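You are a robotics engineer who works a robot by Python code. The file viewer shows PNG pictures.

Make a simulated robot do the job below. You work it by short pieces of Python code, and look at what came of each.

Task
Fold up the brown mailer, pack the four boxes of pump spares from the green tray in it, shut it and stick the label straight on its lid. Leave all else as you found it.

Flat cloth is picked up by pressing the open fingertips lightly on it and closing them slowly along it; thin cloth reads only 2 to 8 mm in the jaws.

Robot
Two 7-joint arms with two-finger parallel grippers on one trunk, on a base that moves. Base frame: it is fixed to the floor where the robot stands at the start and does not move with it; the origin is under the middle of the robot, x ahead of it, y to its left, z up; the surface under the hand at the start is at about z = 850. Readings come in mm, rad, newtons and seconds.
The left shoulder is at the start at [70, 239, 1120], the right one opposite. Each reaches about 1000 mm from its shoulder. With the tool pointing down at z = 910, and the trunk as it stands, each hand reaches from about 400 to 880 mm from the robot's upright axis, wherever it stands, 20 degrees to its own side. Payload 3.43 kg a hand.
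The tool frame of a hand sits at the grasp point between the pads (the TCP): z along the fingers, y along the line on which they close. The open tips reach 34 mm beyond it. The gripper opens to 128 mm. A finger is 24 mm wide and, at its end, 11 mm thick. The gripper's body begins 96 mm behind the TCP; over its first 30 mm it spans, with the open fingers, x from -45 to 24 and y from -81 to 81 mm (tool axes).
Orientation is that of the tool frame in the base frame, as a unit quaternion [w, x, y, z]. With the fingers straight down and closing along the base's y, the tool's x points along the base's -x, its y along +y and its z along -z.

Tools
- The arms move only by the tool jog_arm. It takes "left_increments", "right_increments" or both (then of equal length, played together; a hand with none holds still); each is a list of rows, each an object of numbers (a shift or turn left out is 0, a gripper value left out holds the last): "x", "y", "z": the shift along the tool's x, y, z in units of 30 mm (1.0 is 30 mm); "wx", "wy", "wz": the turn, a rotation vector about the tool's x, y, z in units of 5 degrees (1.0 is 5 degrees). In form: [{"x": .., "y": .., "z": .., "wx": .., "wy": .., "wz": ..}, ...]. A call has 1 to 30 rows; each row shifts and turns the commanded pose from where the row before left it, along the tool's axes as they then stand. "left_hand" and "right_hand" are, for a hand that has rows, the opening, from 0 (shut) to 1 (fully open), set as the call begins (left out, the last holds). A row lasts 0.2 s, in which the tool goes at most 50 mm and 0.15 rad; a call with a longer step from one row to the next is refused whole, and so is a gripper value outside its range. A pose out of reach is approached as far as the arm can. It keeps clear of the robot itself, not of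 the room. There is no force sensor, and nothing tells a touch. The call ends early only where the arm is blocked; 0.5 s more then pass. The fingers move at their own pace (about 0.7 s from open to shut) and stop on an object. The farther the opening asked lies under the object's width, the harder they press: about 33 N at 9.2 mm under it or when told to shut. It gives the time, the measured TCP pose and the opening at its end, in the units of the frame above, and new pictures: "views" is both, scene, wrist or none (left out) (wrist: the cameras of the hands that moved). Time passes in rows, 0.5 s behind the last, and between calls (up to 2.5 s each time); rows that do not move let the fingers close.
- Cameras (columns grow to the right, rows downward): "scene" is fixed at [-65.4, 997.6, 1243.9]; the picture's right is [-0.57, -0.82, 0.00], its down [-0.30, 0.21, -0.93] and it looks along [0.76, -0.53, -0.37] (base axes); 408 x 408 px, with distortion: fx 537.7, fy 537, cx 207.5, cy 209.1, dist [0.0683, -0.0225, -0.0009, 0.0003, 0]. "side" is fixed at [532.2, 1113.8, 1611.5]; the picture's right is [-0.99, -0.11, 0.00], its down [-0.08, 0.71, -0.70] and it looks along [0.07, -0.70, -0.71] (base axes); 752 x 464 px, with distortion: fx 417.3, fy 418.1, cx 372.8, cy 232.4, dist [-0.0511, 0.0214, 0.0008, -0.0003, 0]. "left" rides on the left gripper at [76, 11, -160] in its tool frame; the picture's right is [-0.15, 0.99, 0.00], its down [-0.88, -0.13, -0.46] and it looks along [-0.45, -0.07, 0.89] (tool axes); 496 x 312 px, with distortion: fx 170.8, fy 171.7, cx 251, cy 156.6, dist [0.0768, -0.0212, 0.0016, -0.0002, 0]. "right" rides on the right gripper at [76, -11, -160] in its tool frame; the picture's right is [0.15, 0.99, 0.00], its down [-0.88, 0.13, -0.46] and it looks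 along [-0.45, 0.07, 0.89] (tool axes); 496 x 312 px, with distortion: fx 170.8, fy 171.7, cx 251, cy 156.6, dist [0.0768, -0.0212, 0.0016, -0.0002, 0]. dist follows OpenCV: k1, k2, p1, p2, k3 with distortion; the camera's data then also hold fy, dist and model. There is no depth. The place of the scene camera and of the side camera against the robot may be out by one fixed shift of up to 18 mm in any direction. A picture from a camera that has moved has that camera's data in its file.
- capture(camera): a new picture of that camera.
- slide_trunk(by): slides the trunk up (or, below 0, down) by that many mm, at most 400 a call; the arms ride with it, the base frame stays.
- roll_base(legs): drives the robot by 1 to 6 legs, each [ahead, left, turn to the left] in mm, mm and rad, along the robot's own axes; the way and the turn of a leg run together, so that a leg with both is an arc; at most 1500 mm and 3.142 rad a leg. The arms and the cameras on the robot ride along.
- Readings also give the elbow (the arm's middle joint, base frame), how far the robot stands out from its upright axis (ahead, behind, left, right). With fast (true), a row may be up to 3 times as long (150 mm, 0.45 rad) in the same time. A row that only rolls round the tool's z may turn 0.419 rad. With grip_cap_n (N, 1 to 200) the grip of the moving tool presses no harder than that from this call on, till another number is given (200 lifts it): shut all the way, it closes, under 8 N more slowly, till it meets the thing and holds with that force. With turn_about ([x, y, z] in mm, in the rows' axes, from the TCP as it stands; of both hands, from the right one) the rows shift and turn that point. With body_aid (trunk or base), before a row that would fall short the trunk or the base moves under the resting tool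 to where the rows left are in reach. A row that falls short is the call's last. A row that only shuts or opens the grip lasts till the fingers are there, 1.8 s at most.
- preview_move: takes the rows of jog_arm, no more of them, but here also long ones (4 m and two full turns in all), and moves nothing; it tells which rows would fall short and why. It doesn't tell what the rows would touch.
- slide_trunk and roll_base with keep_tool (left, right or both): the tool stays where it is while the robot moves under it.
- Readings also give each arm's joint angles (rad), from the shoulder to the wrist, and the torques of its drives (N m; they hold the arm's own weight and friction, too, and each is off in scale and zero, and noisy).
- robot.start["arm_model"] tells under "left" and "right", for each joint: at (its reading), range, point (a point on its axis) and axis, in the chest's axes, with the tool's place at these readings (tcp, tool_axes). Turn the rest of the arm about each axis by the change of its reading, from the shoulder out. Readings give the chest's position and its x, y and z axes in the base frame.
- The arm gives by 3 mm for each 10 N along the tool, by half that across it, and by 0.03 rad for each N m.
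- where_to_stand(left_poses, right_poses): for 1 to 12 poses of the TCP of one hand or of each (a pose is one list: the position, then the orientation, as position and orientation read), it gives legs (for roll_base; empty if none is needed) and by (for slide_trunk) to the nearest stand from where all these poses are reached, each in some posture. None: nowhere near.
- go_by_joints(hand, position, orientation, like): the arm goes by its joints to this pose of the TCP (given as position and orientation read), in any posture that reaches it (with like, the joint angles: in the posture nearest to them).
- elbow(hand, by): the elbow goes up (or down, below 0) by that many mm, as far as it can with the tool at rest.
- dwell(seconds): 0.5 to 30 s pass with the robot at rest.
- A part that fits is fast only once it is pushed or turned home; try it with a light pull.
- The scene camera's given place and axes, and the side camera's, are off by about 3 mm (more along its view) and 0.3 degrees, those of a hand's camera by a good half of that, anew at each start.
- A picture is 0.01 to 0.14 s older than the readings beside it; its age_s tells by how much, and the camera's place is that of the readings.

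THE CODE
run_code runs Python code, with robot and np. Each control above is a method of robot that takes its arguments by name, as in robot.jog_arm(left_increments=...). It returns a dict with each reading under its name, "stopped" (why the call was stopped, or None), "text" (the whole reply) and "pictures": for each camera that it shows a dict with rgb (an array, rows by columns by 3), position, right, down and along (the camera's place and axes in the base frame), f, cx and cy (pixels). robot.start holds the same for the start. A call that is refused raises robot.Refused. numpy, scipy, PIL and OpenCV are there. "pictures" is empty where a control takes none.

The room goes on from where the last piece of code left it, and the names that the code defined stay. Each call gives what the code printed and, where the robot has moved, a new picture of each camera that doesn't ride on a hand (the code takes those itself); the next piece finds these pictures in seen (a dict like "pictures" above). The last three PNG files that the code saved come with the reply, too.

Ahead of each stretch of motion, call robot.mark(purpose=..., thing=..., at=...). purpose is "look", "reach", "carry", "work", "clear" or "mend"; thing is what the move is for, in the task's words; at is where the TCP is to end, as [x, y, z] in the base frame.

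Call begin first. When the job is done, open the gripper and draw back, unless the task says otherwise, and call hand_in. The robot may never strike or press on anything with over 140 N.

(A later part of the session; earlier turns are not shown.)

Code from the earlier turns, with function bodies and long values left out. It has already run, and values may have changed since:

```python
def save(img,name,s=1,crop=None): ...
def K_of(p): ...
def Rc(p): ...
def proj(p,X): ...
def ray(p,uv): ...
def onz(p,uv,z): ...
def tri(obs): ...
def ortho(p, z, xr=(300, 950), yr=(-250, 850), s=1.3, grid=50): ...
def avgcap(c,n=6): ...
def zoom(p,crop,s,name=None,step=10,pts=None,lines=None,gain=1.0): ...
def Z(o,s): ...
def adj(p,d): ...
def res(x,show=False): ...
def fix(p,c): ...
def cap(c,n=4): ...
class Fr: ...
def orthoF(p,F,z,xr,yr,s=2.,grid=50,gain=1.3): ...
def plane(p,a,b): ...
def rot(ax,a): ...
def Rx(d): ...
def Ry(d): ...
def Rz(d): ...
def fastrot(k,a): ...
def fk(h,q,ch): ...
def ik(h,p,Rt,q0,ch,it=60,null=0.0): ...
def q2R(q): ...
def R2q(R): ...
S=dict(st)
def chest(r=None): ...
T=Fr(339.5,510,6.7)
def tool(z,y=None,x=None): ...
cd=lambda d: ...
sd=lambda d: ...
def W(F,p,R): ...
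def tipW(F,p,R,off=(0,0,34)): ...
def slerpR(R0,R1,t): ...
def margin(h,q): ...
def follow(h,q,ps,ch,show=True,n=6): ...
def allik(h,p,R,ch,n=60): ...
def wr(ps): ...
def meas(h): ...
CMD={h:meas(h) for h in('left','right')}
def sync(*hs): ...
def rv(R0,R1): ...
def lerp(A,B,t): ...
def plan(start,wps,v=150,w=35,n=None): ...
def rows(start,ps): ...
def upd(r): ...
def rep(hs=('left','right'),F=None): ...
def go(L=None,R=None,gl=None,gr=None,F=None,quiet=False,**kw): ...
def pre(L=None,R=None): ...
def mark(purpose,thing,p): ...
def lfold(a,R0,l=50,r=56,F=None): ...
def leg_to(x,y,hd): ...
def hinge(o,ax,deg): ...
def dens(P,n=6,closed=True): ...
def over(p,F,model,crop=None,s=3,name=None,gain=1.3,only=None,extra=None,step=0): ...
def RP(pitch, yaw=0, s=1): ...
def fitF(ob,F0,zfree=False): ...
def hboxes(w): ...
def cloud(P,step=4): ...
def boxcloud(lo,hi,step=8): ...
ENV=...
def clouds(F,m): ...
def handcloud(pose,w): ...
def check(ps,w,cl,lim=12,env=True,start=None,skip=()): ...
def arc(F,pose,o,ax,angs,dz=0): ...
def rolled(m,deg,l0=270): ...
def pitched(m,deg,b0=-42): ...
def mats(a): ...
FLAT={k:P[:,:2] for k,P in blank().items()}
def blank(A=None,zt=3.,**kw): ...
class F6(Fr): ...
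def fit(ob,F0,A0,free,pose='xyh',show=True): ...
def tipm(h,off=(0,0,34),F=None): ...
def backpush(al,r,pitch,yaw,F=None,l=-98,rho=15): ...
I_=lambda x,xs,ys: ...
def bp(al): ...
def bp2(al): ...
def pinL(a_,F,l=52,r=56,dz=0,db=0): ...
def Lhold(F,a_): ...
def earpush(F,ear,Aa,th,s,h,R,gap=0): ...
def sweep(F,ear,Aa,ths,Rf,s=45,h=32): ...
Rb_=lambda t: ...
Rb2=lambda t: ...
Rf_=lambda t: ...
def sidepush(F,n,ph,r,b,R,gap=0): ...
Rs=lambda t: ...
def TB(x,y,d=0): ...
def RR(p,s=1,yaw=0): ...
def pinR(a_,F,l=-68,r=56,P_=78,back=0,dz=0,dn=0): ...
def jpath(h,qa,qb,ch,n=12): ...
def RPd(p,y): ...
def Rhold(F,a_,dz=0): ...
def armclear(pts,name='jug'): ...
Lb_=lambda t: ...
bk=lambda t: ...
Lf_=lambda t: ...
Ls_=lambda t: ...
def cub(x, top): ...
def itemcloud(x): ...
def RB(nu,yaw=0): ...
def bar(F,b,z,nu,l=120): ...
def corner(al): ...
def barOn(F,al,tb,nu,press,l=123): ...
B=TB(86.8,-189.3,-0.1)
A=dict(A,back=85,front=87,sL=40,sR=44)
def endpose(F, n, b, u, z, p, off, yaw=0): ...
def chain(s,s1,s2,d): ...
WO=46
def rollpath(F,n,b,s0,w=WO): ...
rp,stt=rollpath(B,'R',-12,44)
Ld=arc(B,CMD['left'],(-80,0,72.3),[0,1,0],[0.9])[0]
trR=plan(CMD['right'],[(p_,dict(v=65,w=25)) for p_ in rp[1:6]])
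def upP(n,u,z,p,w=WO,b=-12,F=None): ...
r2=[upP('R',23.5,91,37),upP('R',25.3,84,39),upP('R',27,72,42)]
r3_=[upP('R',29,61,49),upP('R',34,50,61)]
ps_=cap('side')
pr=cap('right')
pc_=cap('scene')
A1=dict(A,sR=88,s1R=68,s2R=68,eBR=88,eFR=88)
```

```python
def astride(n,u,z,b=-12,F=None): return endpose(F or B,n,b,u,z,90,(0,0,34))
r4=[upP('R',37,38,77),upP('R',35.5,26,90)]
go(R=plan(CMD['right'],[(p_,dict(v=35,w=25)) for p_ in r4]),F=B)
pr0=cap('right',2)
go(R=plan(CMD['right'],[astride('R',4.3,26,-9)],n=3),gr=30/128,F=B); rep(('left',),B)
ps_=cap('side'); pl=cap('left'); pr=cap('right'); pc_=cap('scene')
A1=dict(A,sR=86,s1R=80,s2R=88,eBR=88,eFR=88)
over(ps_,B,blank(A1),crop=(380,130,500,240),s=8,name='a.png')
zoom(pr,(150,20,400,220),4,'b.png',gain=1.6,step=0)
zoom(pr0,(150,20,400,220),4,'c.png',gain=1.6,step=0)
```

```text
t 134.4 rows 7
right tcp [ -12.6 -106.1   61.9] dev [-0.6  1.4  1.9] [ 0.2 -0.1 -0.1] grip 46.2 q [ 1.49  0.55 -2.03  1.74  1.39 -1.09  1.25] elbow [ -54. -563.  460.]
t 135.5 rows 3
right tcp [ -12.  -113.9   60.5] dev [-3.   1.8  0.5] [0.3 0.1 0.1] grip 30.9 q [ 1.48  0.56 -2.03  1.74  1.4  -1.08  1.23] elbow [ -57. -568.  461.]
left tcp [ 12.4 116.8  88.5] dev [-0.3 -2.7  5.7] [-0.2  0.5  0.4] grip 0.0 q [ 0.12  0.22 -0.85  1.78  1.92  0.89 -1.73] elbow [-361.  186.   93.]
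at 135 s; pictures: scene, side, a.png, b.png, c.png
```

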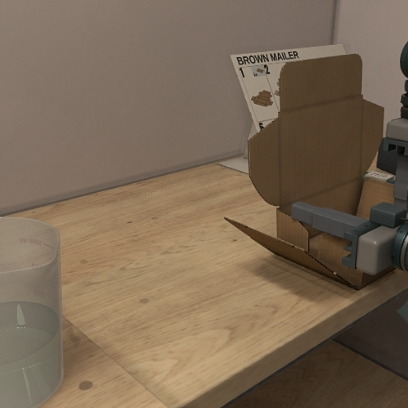

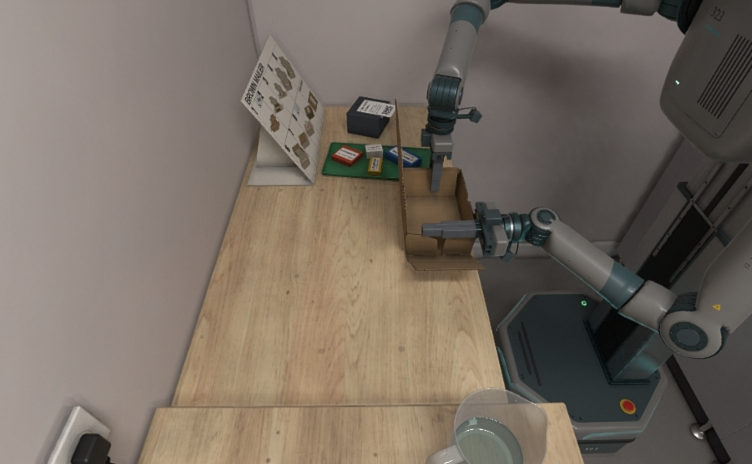

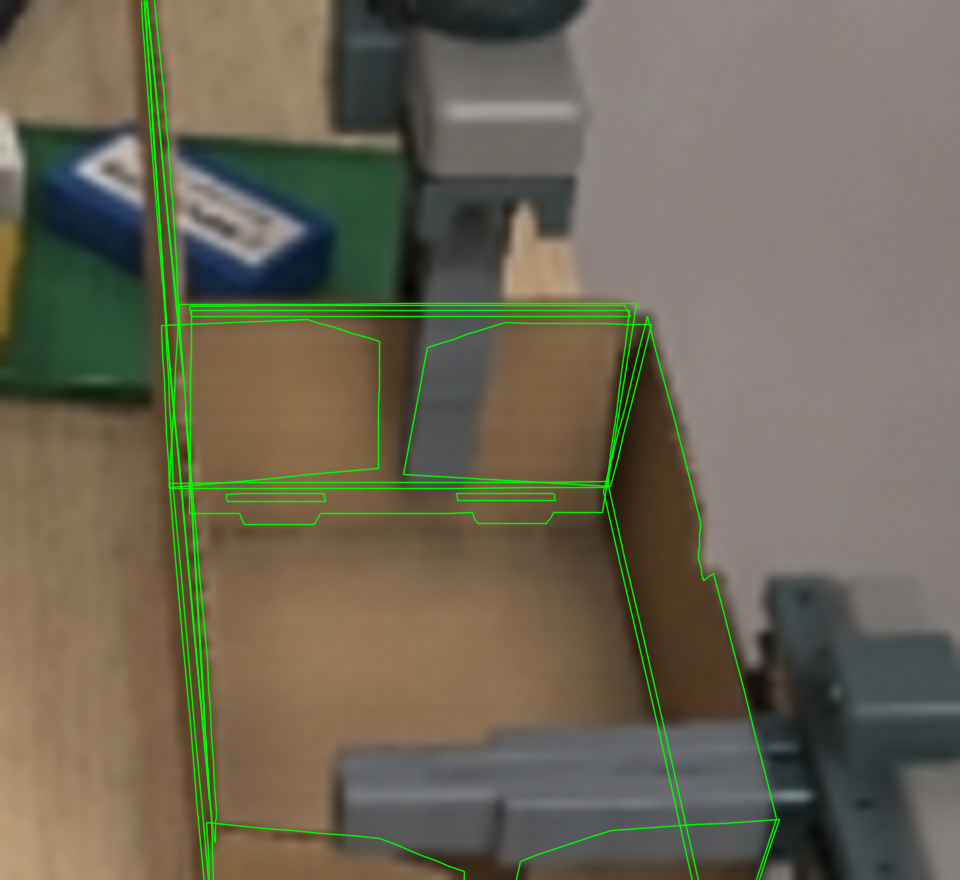

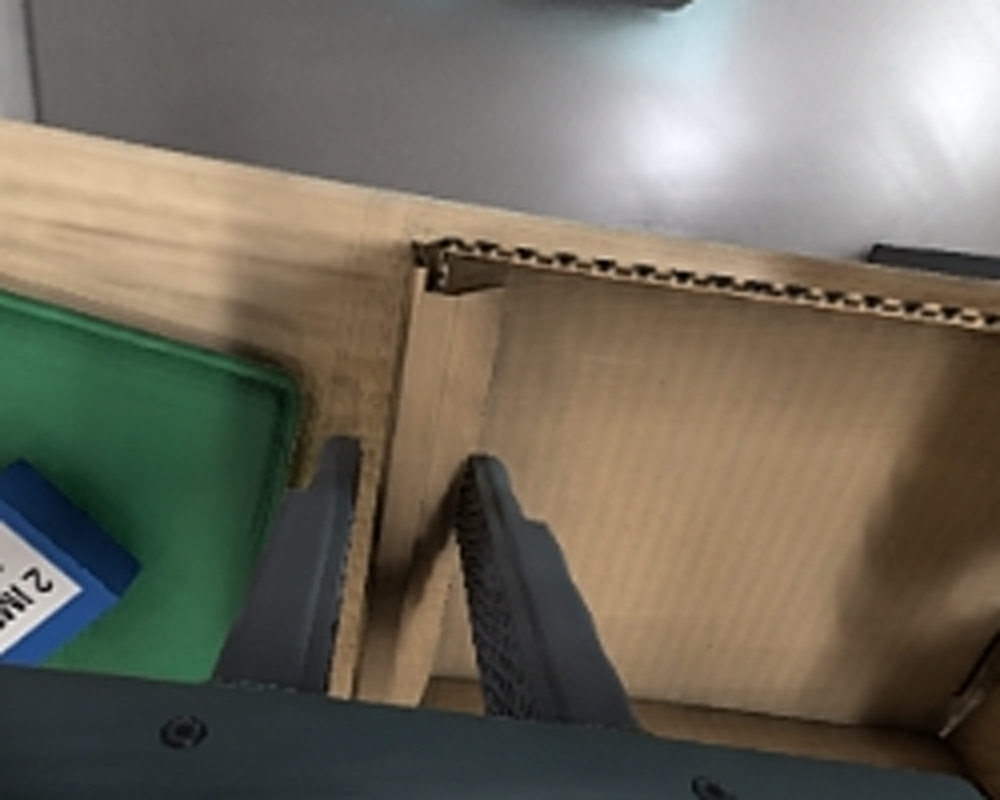

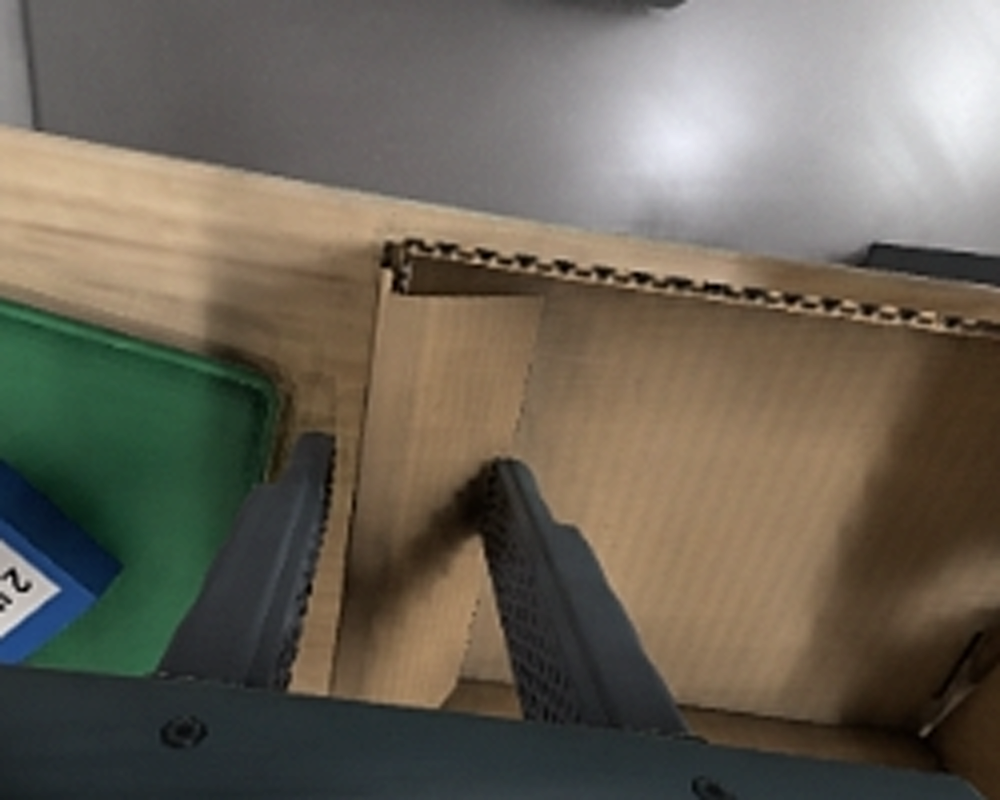

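```python
mark('work','tabs of the right inner wall',CMD['right'])
go(R=[CMD['right']],gr=0,F=B,grip_cap_n=14); rep(('left',),B)
ps_=cap('side'); pl=cap('left'); pr=cap('right'); pc_=cap('scene')
A1=dict(A,sR=90,s1R=88,s2R=92,eBR=90,eFR=90)
over(ps_,B,blank(A1),crop=(380,130,500,240),s=8,name='a.png')
zoom(pr,(200,50,330,210),6,'b.png',gain=1.6,step=0)
zoom(ps_,(390,150,480,210),10,'c.png',gain=1.6,step=0)
```

```text
t 136.9 rows 1
right tcp [ -10.9 -113.7   61.4] dev [-1.9  2.   1.4] [ 0.9 -0.1  0.3] grip 22.1 q [ 1.48  0.57 -2.03  1.74  1.4  -1.08  1.22] elbow [ -58. -571.  458.]
left tcp [ 13.2 116.5  87.4] dev [ 0.5 -3.   4.6] [-0.3  0.5  0.5] grip 0.0 q [ 0.12  0.22 -0.85  1.78  1.92  0.89 -1.73] elbow [-359.  183.   90.]
at 137 s; pictures: scene, side, a.png, b.png, c.png
```

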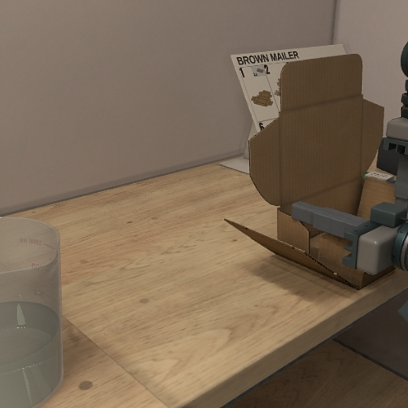

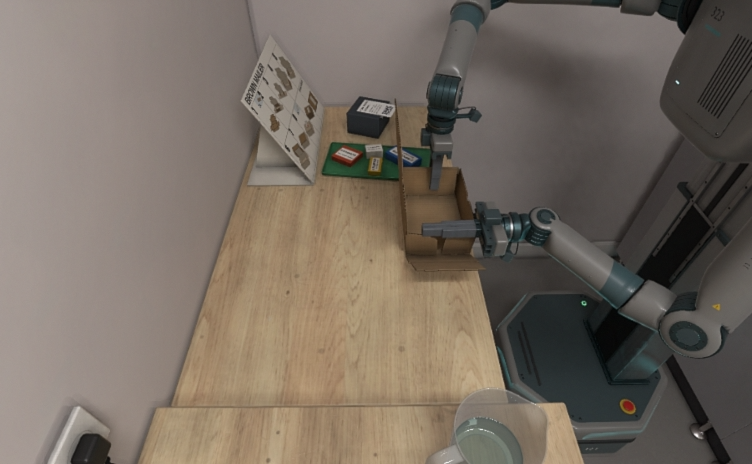

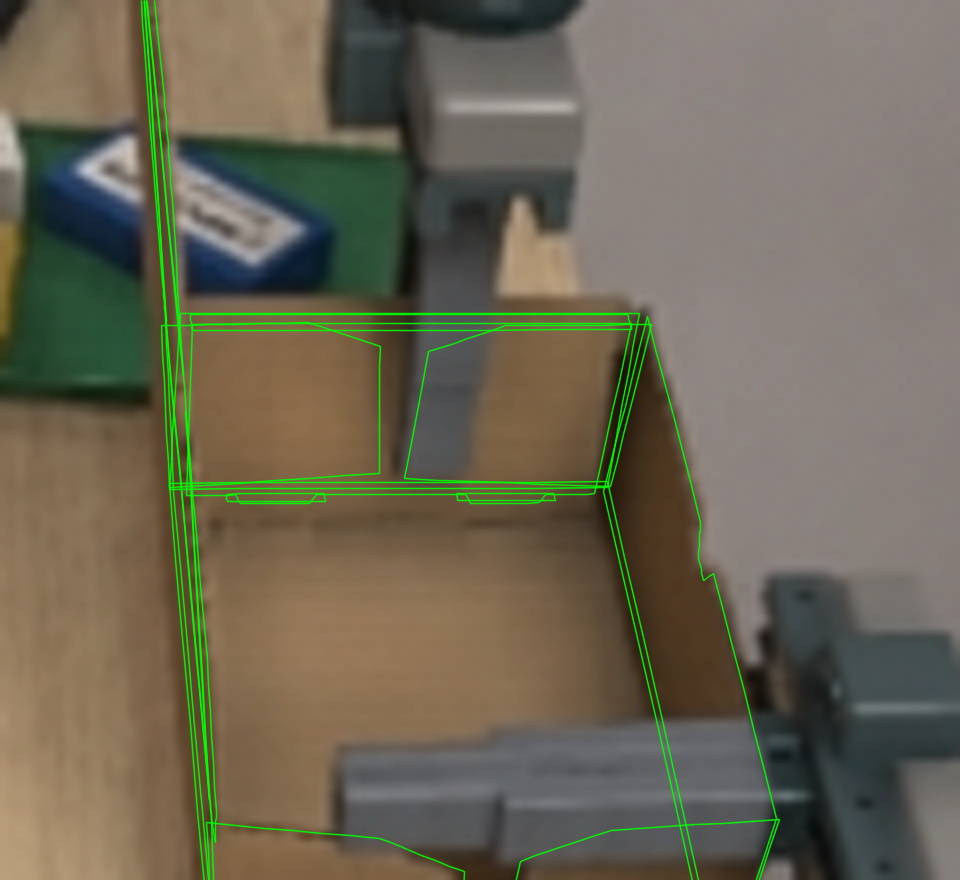

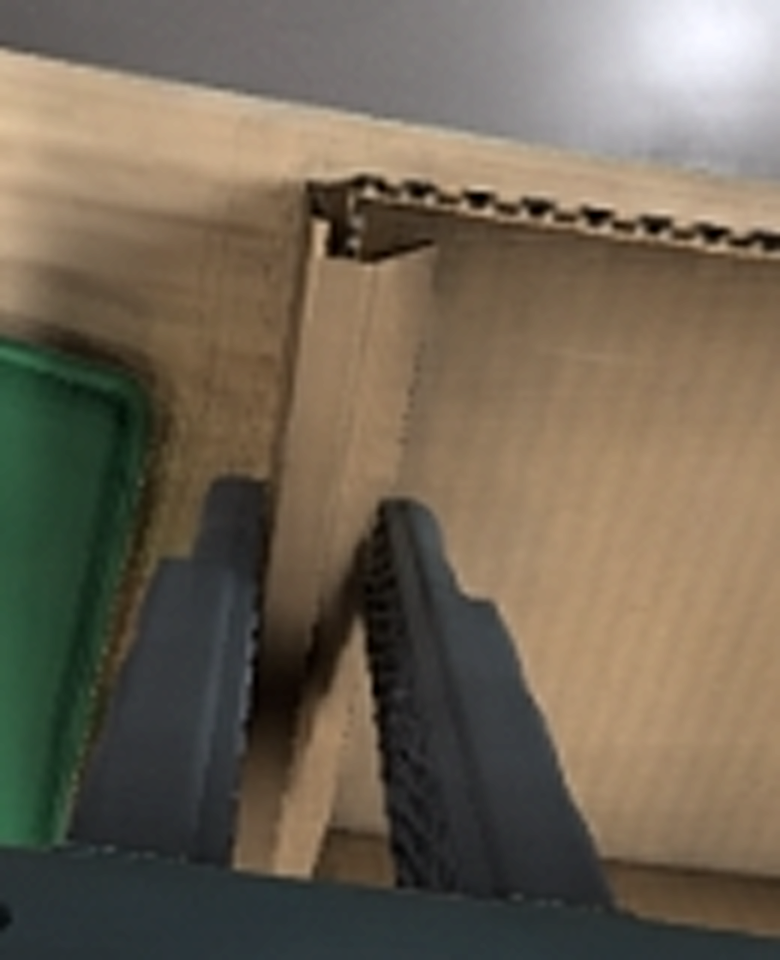

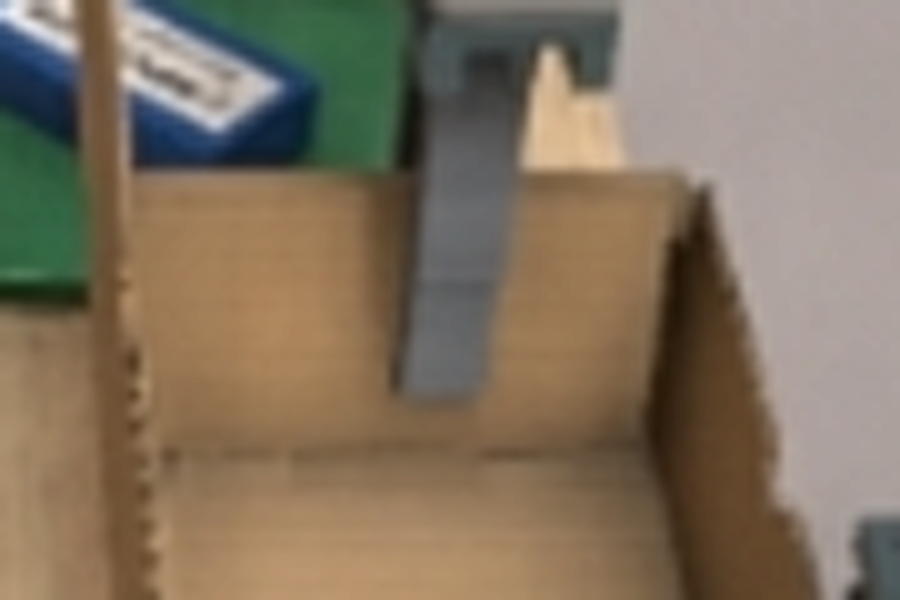

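```python
pr=cap('right',8); ps_=cap('side',8)
zoom(pr,(235,70,295,130),15,'a.png',gain=1.8,step=5)
zoom(ps_,(395,160,470,205),14,'b.png',gain=1.6,step=5)
zoom(pr,(225,130,295,200),12,'c.png',gain=1.8,step=5)
print(S['right_joint torques'])
```

```text
[19.04, 3.73, 6.57, -1.98, -0.25, -1.27, 0.26]
at 137 s; pictures: a.png, b.png, c.png
```

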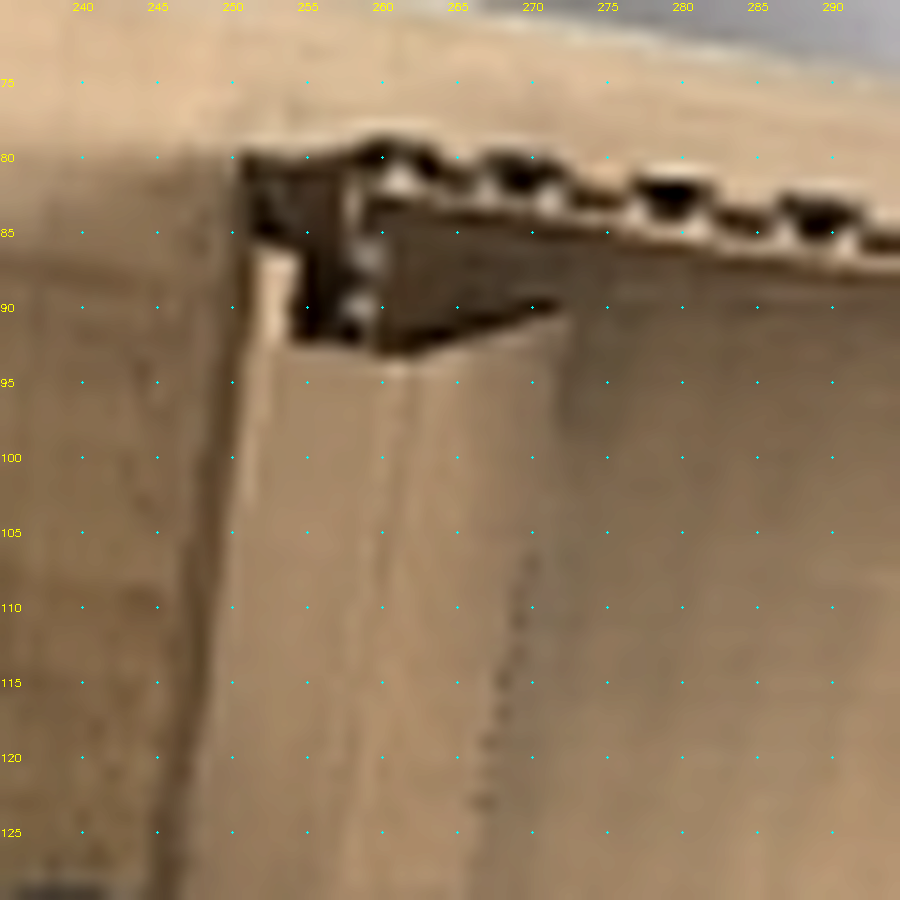

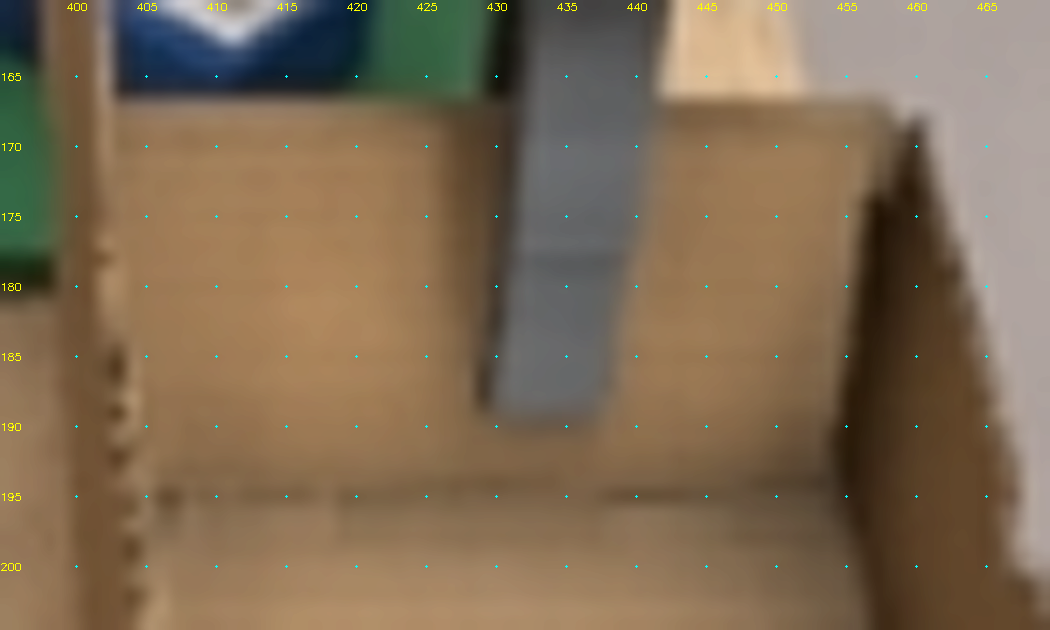

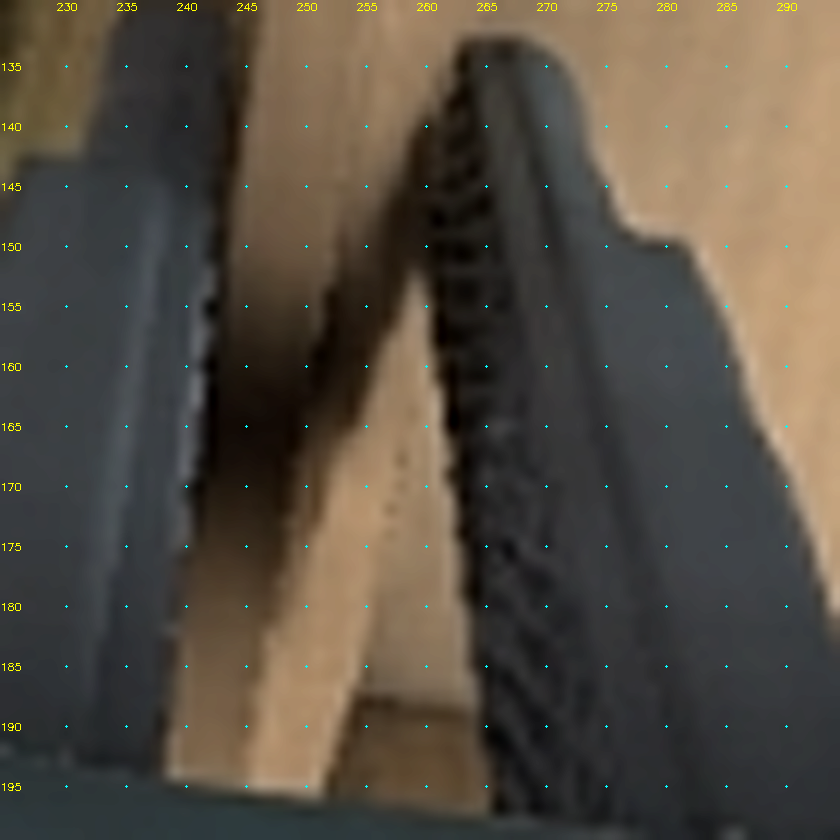

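```python
def bz(p,uv,z,F=None): 
    q_=onz(p,np.array(uv,float),850+z); return ((F or B).l(np.array(q_).reshape(-1)[:3])+[0,120,0]).round(1)
for nm,uv,z in (('base edge',(250.3,80),1),('base edge2',(247,100),1),('outer top out',(251.3,85.8),77),('outer top in',(254.7,86.5),77),('strip a',(254,92.5),79),('strip b',(262,93.7),81),('inner bottom corner',(272.7,90.5),7),('tab1',(270,107),3),('tab2',(266.5,123.5),3),('tab3',(258,167),3),('tab4',(257,174),3),('front top in',(258.7,83),77),('ear top',(258.5,90),75),('ear out',(257.3,83),75)):
    print(nm,bz(pr,uv,z))
for nm,uv,z in (('top edge',(415,166.5),80),('tab',(443,195),3),('tab',(412,195.3),3),('bottom edge',(427,194.2),7)):
    print(nm,bz(ps_,uv,z))
print('fingers',[(B.l(meas('right')[0]+meas('right')[1]@[0,y,z])+[0,120,0]).round(1) for y in(-11.05,11.05) for z in (34,-16)])
```

```text
base edge [-73.5  -3.5   1. ]
base edge2 [-51.4  -4.2   1. ]
outer top out [-74.3  -3.7  77. ]
outer top in [-74.2  -1.   77. ]
strip a [-70.1  -1.   79. ]
strip b [-70.4   5.1  81. ]
inner bottom corner [-67.   23.7   7. ]
tab1 [-47.8  25.    3. ]
tab2 [-26.9  24.7   3. ]
tab3 [38.9 24.9  3. ]
tab4 [51.1 25.4  3. ]
front top in [-77.    1.6  77. ]
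ear top [-72.    2.4  75. ]
ear out [-76.7   0.7  75. ]
top edge [41.8 -4.1 80. ]
tab [-38.8  22.4   3. ]
tab [46.7 23.2  3. ]
bottom edge [ 5.8 23.5  7. ]
fingers [array([-10.9,  -4.2,  27.2]), array([-10.9,  -5. ,  77.2]), array([-11. ,  17.9,  27.6]), array([-11. ,  17.1,  77.6])]
at 137 s; pictures: none, as the robot has not moved
```

```python
tg=astride('R',1.6,27,-9)
go(R=plan(CMD['right'],[tg],n=3)+[tg],gr=0,F=B,grip_cap_n=200); rep(('left',),B)
ps_=cap('side'); pl=cap('left'); pr=cap('right'); pc_=cap('scene')
zoom(pr,(200,50,330,210),6,'b.png',gain=1.6,step=0)
zoom(ps_,(390,150,480,210),10,'c.png',gain=1.6,step=0)
```

```text
t 138.1 rows 4
right tcp [  -9.8 -118.4   61.5] dev [-0.8  0.   0.5] [-0.1  0.1  0.2] grip 8.5 q [ 1.49  0.57 -2.03  1.73  1.4  -1.09  1.22] elbow [ -59. -575.  460.]
left tcp [ 13.1 116.9  87.5] dev [ 0.5 -2.6  4.7] [-0.2  0.4  0.4] grip 0.0 q [ 0.12  0.22 -0.85  1.78  1.92  0.89 -1.73] elbow [-362.  183.   90.]
at 138 s; pictures: scene, side, b.png, c.png
```

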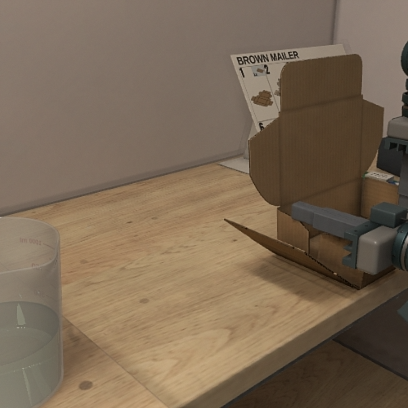

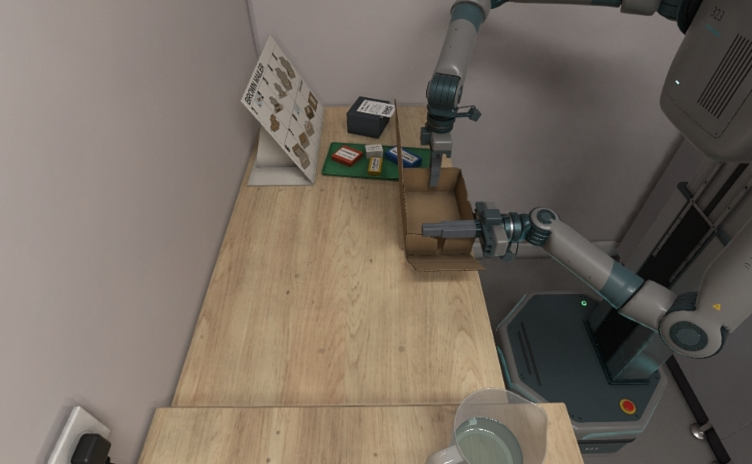

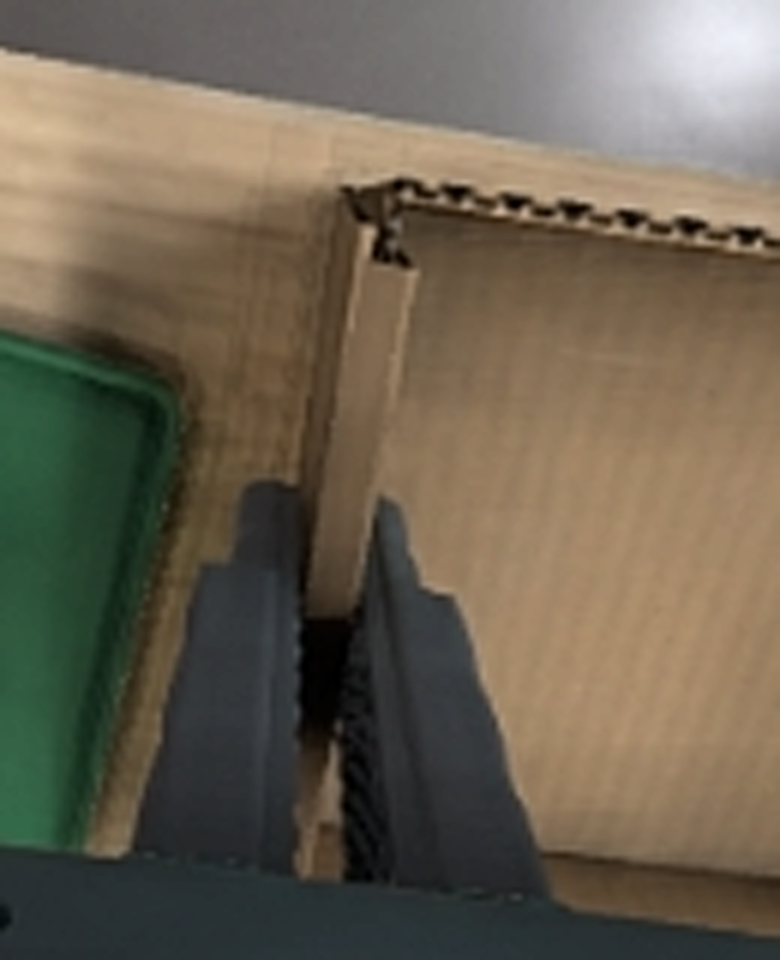

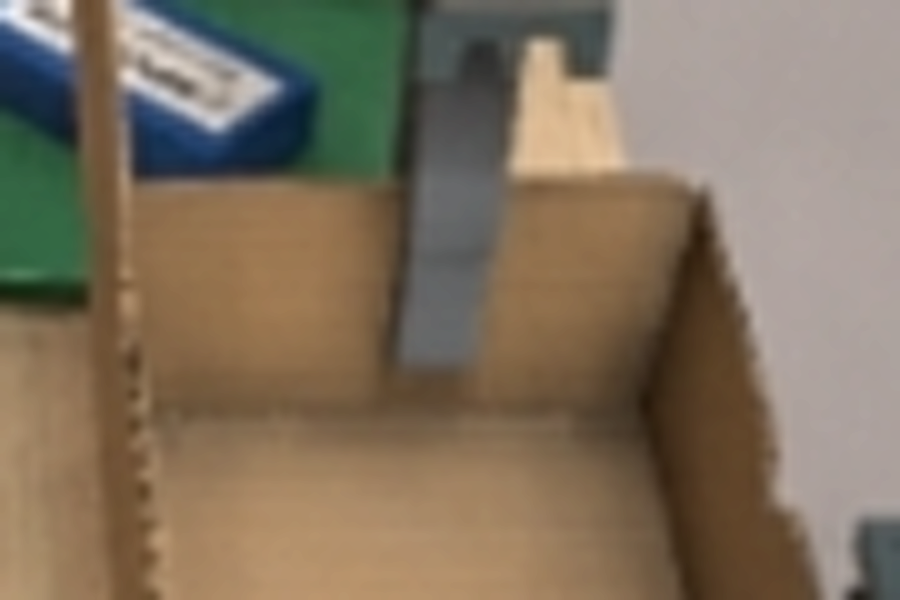

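```python
print(S)
pr=cap('right',8); ps_=cap('side',12); pc_=cap('scene',8)
zoom(pr,(240,70,300,130),15,'a.png',gain=1.8,step=5)
zoom(ps_,(395,160,470,205),14,'b.png',gain=1.6,step=5)
zoom(pc_,(338,160,408,230),12,'c.png',gain=1.8,step=5)
```

```text
p_width': 0.0, 'left_joint angles': [0.117, 0.223, -0.853, 1.777, 1.923, 0.894, -1.726], 'left_joint torques': [5.3, 2.15, 1.19, 4.43, 1.17, 0.34, 0.29], 'left_elbow': [-41.0, 649.5, 940.1], 'right_position': [451.7, 213.4, 911.5], 'right_orientation': [-0.001, -0.059, 0.998, -0.001], 'right_grip_width': 8.5, 'right_joint angles': [1.487, 0.572, -2.028, 1.733, 1.401, -1.089, 1.216], 'right_joint torques': [19.66, 0.11, 7.76, -1.63, -0.26, 0.12, 0.07], 'right_elbow': [347.7, -67.8, 1310.3], 'trunk travel left (down, up)': [-840.0, 100.0], 'robot x, y, heading': [-141.5, 324.8, 0.113], 'stands out': [635.0, 299.0, 384.0, 531.0], 'chest position': [-139.6, 325.4, 1357.0], 'chest axes': [[0.9935, 0.114, -0.0021], [-0.114, 0.9935, 0.0009], [0.0022, -0.0007, 1.0]], 'pictures': {'scene': {'position': array([ -65.4,  997.6, 1243.9]), 'right': array([-0.5702, -0.8215,  0.    ]), 'down': array([-0.3039,  0.2109, -0.9291]), 'along': array([ 0.7632, -0.5298, -0.3699]), 'f': 537.7, 'cx': 207.5, 'cy': 209.1, 'fy': 537.0, 'dist': array([ 0.0683, -0.0225, -0.0009,  0.0003,  0.    ]), 'model': 'radial', 'age_s': 0.036, 'rgb': array([[[141, 126, 114],
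        [141, 125, 114],
        [141, 125, 114],
        ...,
        [142, 128, 117],
        [145, 131, 120],
        [142, 128, 119]],

       [[140, 125, 113],
        [141, 126, 114],
        [140, 125, 113],
        ...,
        [144, 130, 118],
        [144, 130, 119],
        [143, 129, 118]],

       [[140, 125, 114],
        [141, 125, 113],
        [140, 124, 112],
        ...,
        [144, 128, 118],
        [144, 129, 119],
        [143, 129, 118]],

       ...,

       [[130, 124, 110],
        [130, 124, 110],
        [129, 124, 109],
        ...,
        [ 81,  62,  44],
        [ 82,  63,  45],
        [ 80,  62,  43]],

       [[132, 125, 111],
        [130, 124, 110],
        [130, 125, 110],
        ...,
        [ 85,  67,  48],
        [ 82,  64,  45],
        [ 83,  64,  44]],

       [[132, 124, 112],
        [132, 125, 112],
        [130, 125, 110],
        ...,
        [ 82,  65,  46],
        [ 83,  65,  46],
        [ 86,  66,  47]]], shape=(408, 408, 3), dtype=uint8)}, 'right': {'position': array([ 614.6,   86.9, 1241.5]), 'right': array([-0.146 ,  0.9893, -0.0016]), 'down': array([0.8813, 0.1308, 0.454 ]), 'along': array([ 0.4494,  0.0649, -0.8909]), 'f': 170.8, 'cx': 251.0, 'cy': 156.6, 'fy': 171.7, 'dist': array([ 0.0768, -0.0212,  0.0016, -0.0002,  0.    ]), 'model': 'radial', 'age_s': 0.046, 'rgb': array([[[131, 126, 125],
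        [132, 126, 124],
        [133, 126, 125],
        ...,
        [129, 106,  84],
        [129, 107,  84],
        [129, 107,  84]],

       [[132, 125, 124],
        [132, 125, 124],
        [132, 125, 125],
        ...,
        [129, 106,  83],
        [131, 108,  86],
        [131, 109,  87]],

       [[133, 125, 125],
        [133, 126, 125],
        [132, 125, 125],
        ...,
        [129, 107,  84],
        [131, 109,  86],
        [131, 109,  87]],

       ...,

       [[ 79,  77,  76],
        [ 72,  69,  69],
        [ 69,  67,  66],
        ...,
        [135, 127, 124],
        [135, 127, 125],
        [135, 128, 126]],

       [[ 79,  76,  77],
        [ 72,  69,  69],
        [ 67,  65,  64],
        ...,
        [135, 127, 125],
        [135, 128, 125],
        [133, 126, 124]],

       [[ 76,  74,  75],
        [ 70,  67,  68],
        [ 68,  65,  65],
        ...,
        [134, 126, 123],
        [134, 126, 123],
        [135, 128, 126]]], shape=(312, 496, 3), dtype=uint8)}, 'left': {'position': array([ 318.5,  528.7, 1244.5]), 'right': array([ 0.1453,  0.9894, -0.0023]), 'down': array([ 0.881 , -0.1283,  0.4552]), 'along': array([ 0.4501, -0.0682, -0.8904]), 'f': 170.8, 'cx': 251.0, 'cy': 156.6, 'fy': 171.7, 'dist': array([ 0.0768, -0.0212,  0.0016, -0.0002,  0.    ]), 'model': 'radial', 'age_s': 0.024, 'rgb': array([[[ 34,  32,  31],
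        [ 34,  32,  30],
        [ 34,  32,  30],
        ...,
        [160, 137, 113],
        [160, 137, 113],
        [161, 138, 113]],

       [[ 36,  33,  32],
        [ 35,  33,  31],
        [ 35,  33,  30],
        ...,
        [161, 137, 113],
        [160, 136, 112],
        [161, 138, 114]],

       [[ 36,  34,  32],
        [ 37,  34,  32],
        [ 35,  32,  30],
        ...,
        [160, 136, 112],
        [161, 138, 114],
        [162, 139, 116]],

       ...,

       [[ 82,  74,  70],
        [ 82,  73,  70],
        [ 83,  74,  71],
        ...,
        [105, 103, 100],
        [107, 104, 101],
        [108, 105, 103]],

       [[ 81,  73,  68],
        [ 82,  74,  69],
        [ 81,  73,  69],
        ...,
        [108, 105, 103],
        [108, 105, 103],
        [110, 107, 105]],

       [[ 82,  74,  69],
        [ 82,  74,  70],
        [ 82,  74,  70],
        ...,
        [113, 110, 108],
        [113, 110, 108],
        [111, 108, 105]]], shape=(312, 496, 3), dtype=uint8)}, 'side': {'position': array([ 532.2, 1113.8, 1611.5]), 'right': array([-0.9944, -0.1056,  0.    ]), 'down': array([-0.0755,  0.7105, -0.6997]), 'along': array([ 0.0739, -0.6958, -0.7145]), 'f': 417.3, 'cx': 372.8, 'cy': 232.4, 'fy': 418.1, 'dist': array([-0.0511,  0.0214,  0.0008, -0.0003,  0.    ]), 'model': 'radial', 'age_s': 0.046, 'rgb': array([[[162, 153, 148],
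        [163, 154, 148],
        [162, 153, 146],
        ...,
        [115, 108, 105],
        [115, 107, 105],
        [115, 107, 105]],

       [[163, 153, 148],
        [163, 153, 148],
        [164, 154, 149],
        ...,
        [116, 109, 106],
        [114, 107, 105],
        [112, 105, 103]],

       [[163, 154, 148],
        [162, 152, 147],
        [163, 153, 148],
        ...,
        [114, 107, 104],
        [114, 107, 104],
        [112, 105, 103]],

       ...,

       [[166, 155, 147],
        [167, 156, 148],
        [167, 156, 149],
        ...,
        [ 76,  70,  69],
        [ 76,  70,  69],
        [ 76,  70,  70]],

       [[168, 156, 149],
        [167, 155, 148],
        [166, 155, 148],
        ...,
        [ 76,  71,  69],
        [ 77,  71,  70],
        [ 77,  70,  70]],

       [[168, 155, 148],
        [167, 154, 147],
        [167, 155, 148],
        ...,
        [ 77,  72,  70],
        [ 77,  72,  70],
        [ 77,  71,  70]]], shape=(464, 752, 3), dtype=uint8)}}, 'arm_model': {'left': {'at': [0.14504, 1.92335, 0.14975, 2.01481, 2.01498, -1.67691, 0.46932], 'range': [[-1.15192, 2.96706], [-0.40143, 2.56563], [-2.56563, 2.56563], [0.03491, 2.51327], [-2.86234, 2.86234], [-2.00713, 2.00713], [-3.00197, 3.00197]], 'point': [[66.1, 160.5, 1.0], [66.1, 236.7, 1.2], [59.5, 357.2, 45.4], [75.4, 636.7, 157.8], [182.8, 615.1, 183.7], [385.7, 512.1, 208.7], [386.0, 512.3, 153.7]], 'axis': [[0.0, -1.0, -0.0025], [0.989, -0.0004, 0.1479], [0.0511, -0.9377, -0.3438], [0.2848, 0.3436, -0.8949], [-0.8863, 0.45, -0.1093], [-0.4521, -0.892, -0.0063], [-0.006, -0.004, 1.0]], 'slides': [False, False, False, False, False, False, False], 'tcp': [387.1, 513.1, -27.3], 'tool_axes': [[-1.0, -0.0003, -0.006], [-0.0003, 1.0, 0.004], [0.006, 0.004, -1.0]]}, 'right':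 {'at': [1.83766, -0.11921, -1.44443, 0.81996, -1.43798, 1.81549, -2.16857], 'range': [[-1.15192, 2.96706], [-0.40143, 2.56563], [-2.56563, 2.56563], [0.03491, 2.51327], [-2.86234, 2.86234], [-2.00713, 2.00713], [-3.00197, 3.00197]], 'point': [[66.1, -166.1, 0.2], [66.1, -242.2, 0.0], [189.1, -227.0, 34.1], [471.2, -159.4, 116.7], [556.0, -92.3, 147.8], [680.8, 91.0, 204.7], [681.1, 91.2, 149.7]], 'axis': [[0.0, -1.0, -0.0025], [0.267, 0.0024, -0.9637], [0.9568, 0.1183, 0.2654], [-0.2505, -0.1275, 0.9597], [0.5451, 0.8006, 0.2487], [-0.8262, 0.5634, -0.0027], [0.006, 0.004, -1.0]], 'slides': [False, False, False, False, False, False, False], 'tcp': [682.2, 91.9, -31.3], 'tool_axes': [[-1.0, 0.0007, -0.006], [0.0007, 1.0, 0.004], [0.006, 0.004, -1.0]]}}, "left joints allow a turn about the tool's z of": [2.269, -3.665], "right joints allow a turn about the tool's z of": [1.745, -4.189]}
at 138 s; pictures: a.png, b.png, c.png
```

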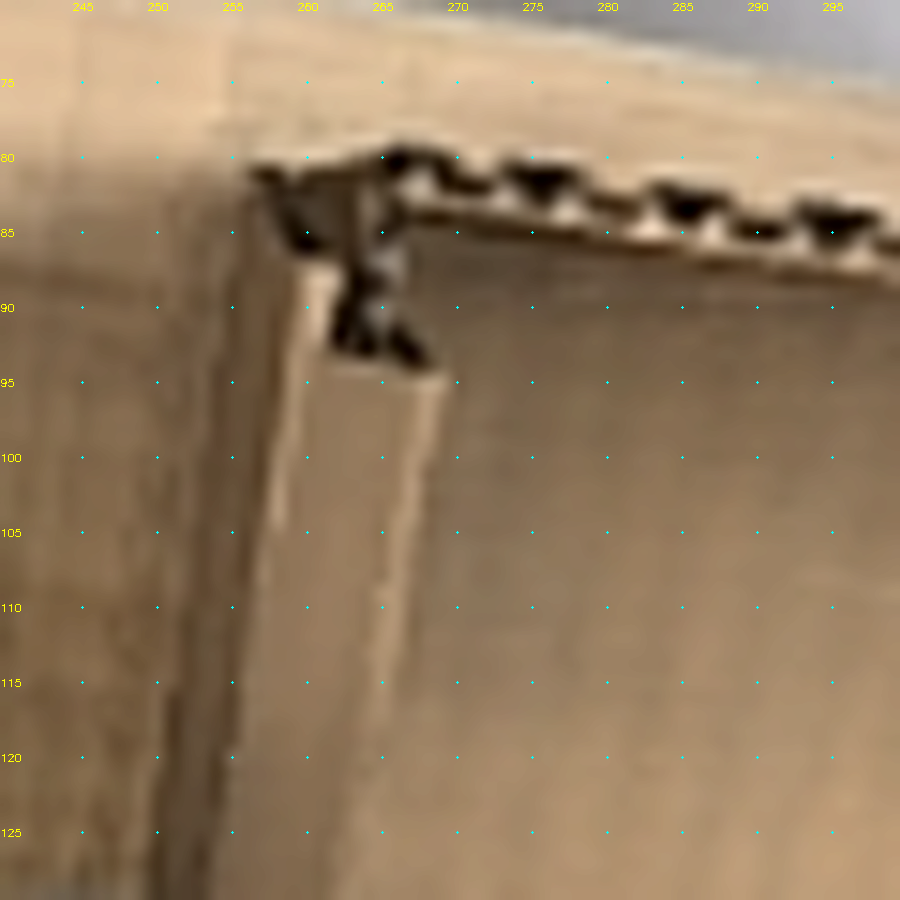

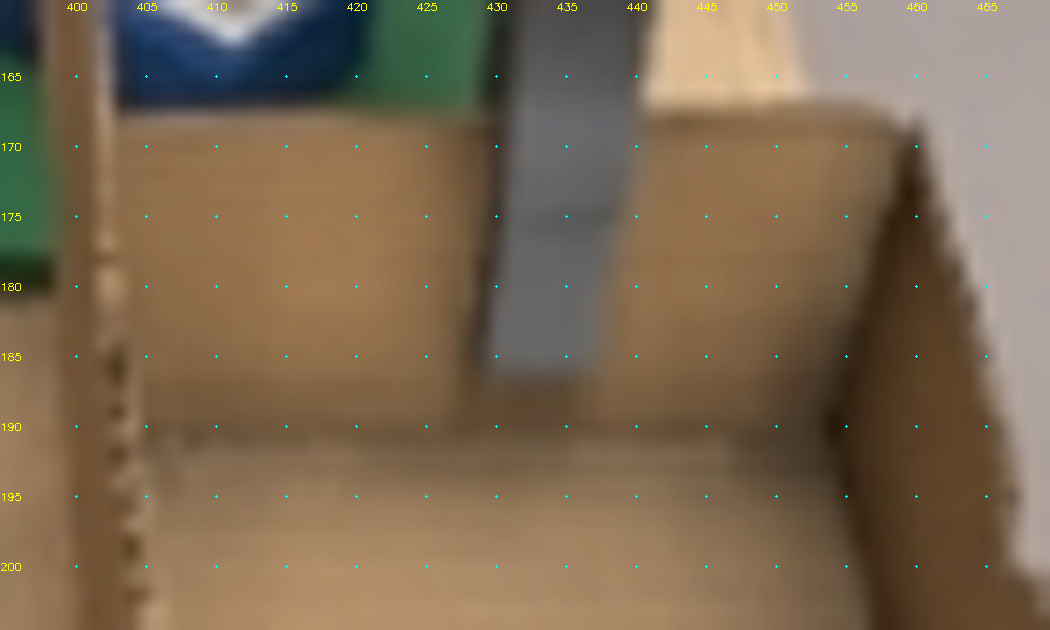

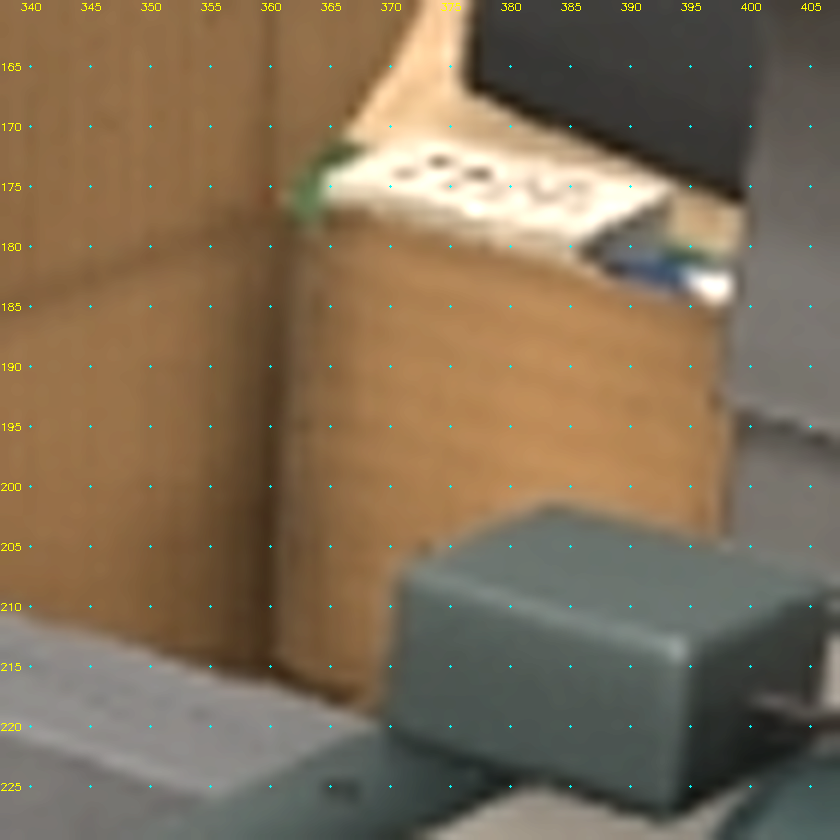

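```python
def onplane(p,uv,F,ax,val):
    d_=ray(p,np.array(uv,float))[0]@F.R; o=F.l(np.array(p['position'])); return (o+d_*(val-o[ax])/d_[ax]).round(1)
for nm,p_,uv,l_ in (('side top',ps_,(412,167.6),-122.8),('side top',ps_,(447,167.2),-122.8),('side bottom',ps_,(427,190.8),-114),('scene top',pc_,(372,177.3),-122.8),('scene top',pc_,(392,183.3),-122.8),('scene bottom',pc_,(364,216.8),-114),('scene lid crease',pc_,(358,177),-110)):
    print(nm,onplane(p_,uv,B,1,l_))
for nm,uv,z in (('base edge',(256.2,81),1),('outer top out',(259.5,87.5),77),('outer top in',(262.3,87.8),77),('strip b',(269,94.7),78),('front top in',(266,83.7),77)):
    print(nm,bz(pr,uv,z))
g=ps_['rgb'].astype(float).mean(2)
for u0 in (408,413,427,440,444): print(u0,g[186:196,u0].round(0))
```

```text
side top [  49.8 -122.8   77.4]
side top [ -43.6 -122.8   78.5]
side bottom [   3.8 -114.     4.4]
scene top [  67.5 -122.8   80.4]
scene top [  27.3 -122.8   79.2]
scene bottom [  68.5 -114.     4.4]
scene lid crease [  88.2 -110.    78.7]
base edge [-73.   -2.3   1. ]
outer top out [-73.2  -1.9  77. ]
outer top in [-73.3   0.3  77. ]
strip b [-69.3   6.4  78. ]
front top in [-76.6   2.6  77. ]
408 [61. 57. 56. 56. 52. 51. 61. 69. 69. 70.]
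413 [64. 60. 59. 56. 54. 56. 64. 68. 70. 72.]
427 [53. 51. 51. 50. 48. 52. 58. 60. 66. 71.]
440 [63. 60. 58. 57. 52. 56. 65. 65. 70. 71.]
444 [59. 56. 54. 52. 47. 52. 61. 58. 63. 64.]
at 138 s; pictures: none, as the robot has not moved
```

```python
A=dict(A,sR=90,s1R=90,s2R=90,eBR=90,eFR=90,back=85.5,front=86.5,sL=44,eBL=83,eFL=86)
B=TB(87.8,-190.6,-0.1)
def endpose(F,n,b,u,z,p,off,yaw=0):
    s=1 if n=='R' else -1; R_=RR(p,s,-s*yaw); o=np.array(off,float); o[1]*=s     # yaw>0: tips turned towards the back
    if yaw: o[0]=12*min(1,yaw/8)
    return tipW(F,(b,-s*(120-u),z),R_,off=o)
p_=endpose(B,'L',-12,0,100,30,(0,23,34),25); print((B.R.T@p_[1]).round(2),[B.l(p_[0]+p_[1]@[x,-23,34]).round(0) for x in(-12,12)])
lp=[];stt=[]
c=chain(44,0,0,37); lp.append(endpose(B,'L',-30,c[0]-12,c[1]+1,35,(0,WO/2+11,34),26)); stt.append((44,0,0))
for s,s1,s2,p,yw in ((58,3,1,31,22),(72,12,7,27,12),(82,19,13,25,3)):
    c=chain(s,s1,s2,37); lp.append(endpose(B,'L',I_(s,[44,82],[-30,-12]),c[0]-1,c[1],p,(0,WO/2+11,34),yw)); stt.append((s,s1,s2))
for p,z,psi in ((26,63.5,42),(35,61,61)):
    lp.append(endpose(B,'L',-12,-4-z*.03,z,p,(0,-WO/2,34))); stt.append((88,psi*.51,psi*.49))
Rc_=handcloud(meas('right'),9)
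jc=T.w(np.array([[79+56*cd(a),388+56*sd(a),z] for a in range(0,360,10) for z in range(50,210,10)])); ENV['jug']=np.vstack([jc,T.w(boxcloud(np.array([40,400,49]),np.array([140,475,205]),10))])
for p_,s_ in zip(lp,stt):
    cl=clouds(B,blank(A,sL=s_[0],s1L=s_[1],s2L=s_[2],eBL=88,eFL=88)); cl['R']=Rc_
    print(s_,end=' '); check([p_],WO,cl,lim=60,skip=[k for k in FLAT if k not in('wL',)]+['table'])
ch=chest(); ql=np.array(S['left_joint angles'])
offw=[(bar(B,45,75,0.5,113),dict(v=25,r=2)),(bar(B,30,112,6,116),dict(v=110,r=20,w=30)),(bar(B,-45,135,12,135),dict(v=160,w=30))]
o_=follow('left',ql,[w_[0] for w_ in offw],ch); qa=o_[-1][0]
lpre=W(B,B.l(lp[0][0])+[-105,0,8],B.R.T@lp[0][1])
for m_,q_,pts in allik('left',*lpre,ch,40)[:30:4]: print(round(m_,2),q_.round(2),T.l(pts[3]).round(0))
```

```text
[[-0.91 -0.21  0.37]
 [-0.42  0.45 -0.78]
 [ 0.   -0.87 -0.5 ]] [array([ 10., 130., 100.]), array([-12., 120., 100.])]
(44, 0, 0) close: {}
(58, 3, 1) close: {'wrist/jug': (56.5, 0)}
(72, 12, 7) close: {'wrist/jug': (57.0, 0)}
(82, 19, 13) close: {}
(88, 21.42, 20.58) close: {}
(88, 31.11, 29.89) close: {}
  left 0.0 0.62 [ 0.12  0.22 -0.86  1.75  1.89  0.88 -1.7 ] elbow [-358.  178.   90.]
  left 0.0 0.56 [ 0.12  0.23 -0.85  1.95  2.15  0.99 -1.98] elbow [-357.  186.   92.]
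  left 0.0 0.29 [ 0.05  0.31 -0.91  2.22  2.26  1.19 -2.13] elbow [-388.  217.   95.]
0.37 [ 0.26  1.15 -0.91  2.14  1.32 -0.41  1.04] [-359.  490.  323.]
0.37 [ 0.56  1.21 -1.29  2.14  1.24 -0.26  1.18] [-326.  499.  360.]
0.37 [ 0.31  1.16 -0.97  2.14 -1.83  0.39 -2.08] [-353.  492.  329.]
0.37 [ 1.05  1.2  -1.9   2.14  0.48 -0.08  2.02] [-276.  498.  410.]
0.22 [-0.07  0.05  0.4   2.14  1.07 -1.79  0.49] [-429.  144.   80.]
0.13 [-0.03 -0.03  0.47  2.14 -2.12  1.88 -2.7 ] [-415.  113.   79.]
0.04 [ 0.01 -0.1   0.54  2.14  0.97 -1.97  0.38] [-398.   83.   81.]
0.02 [ 1.39 -0.32  2.34  2.14 -0.95 -1.99 -1.63] [-27.  -3. 412.]
at 138 s; pictures: none, as the robot has not moved
```

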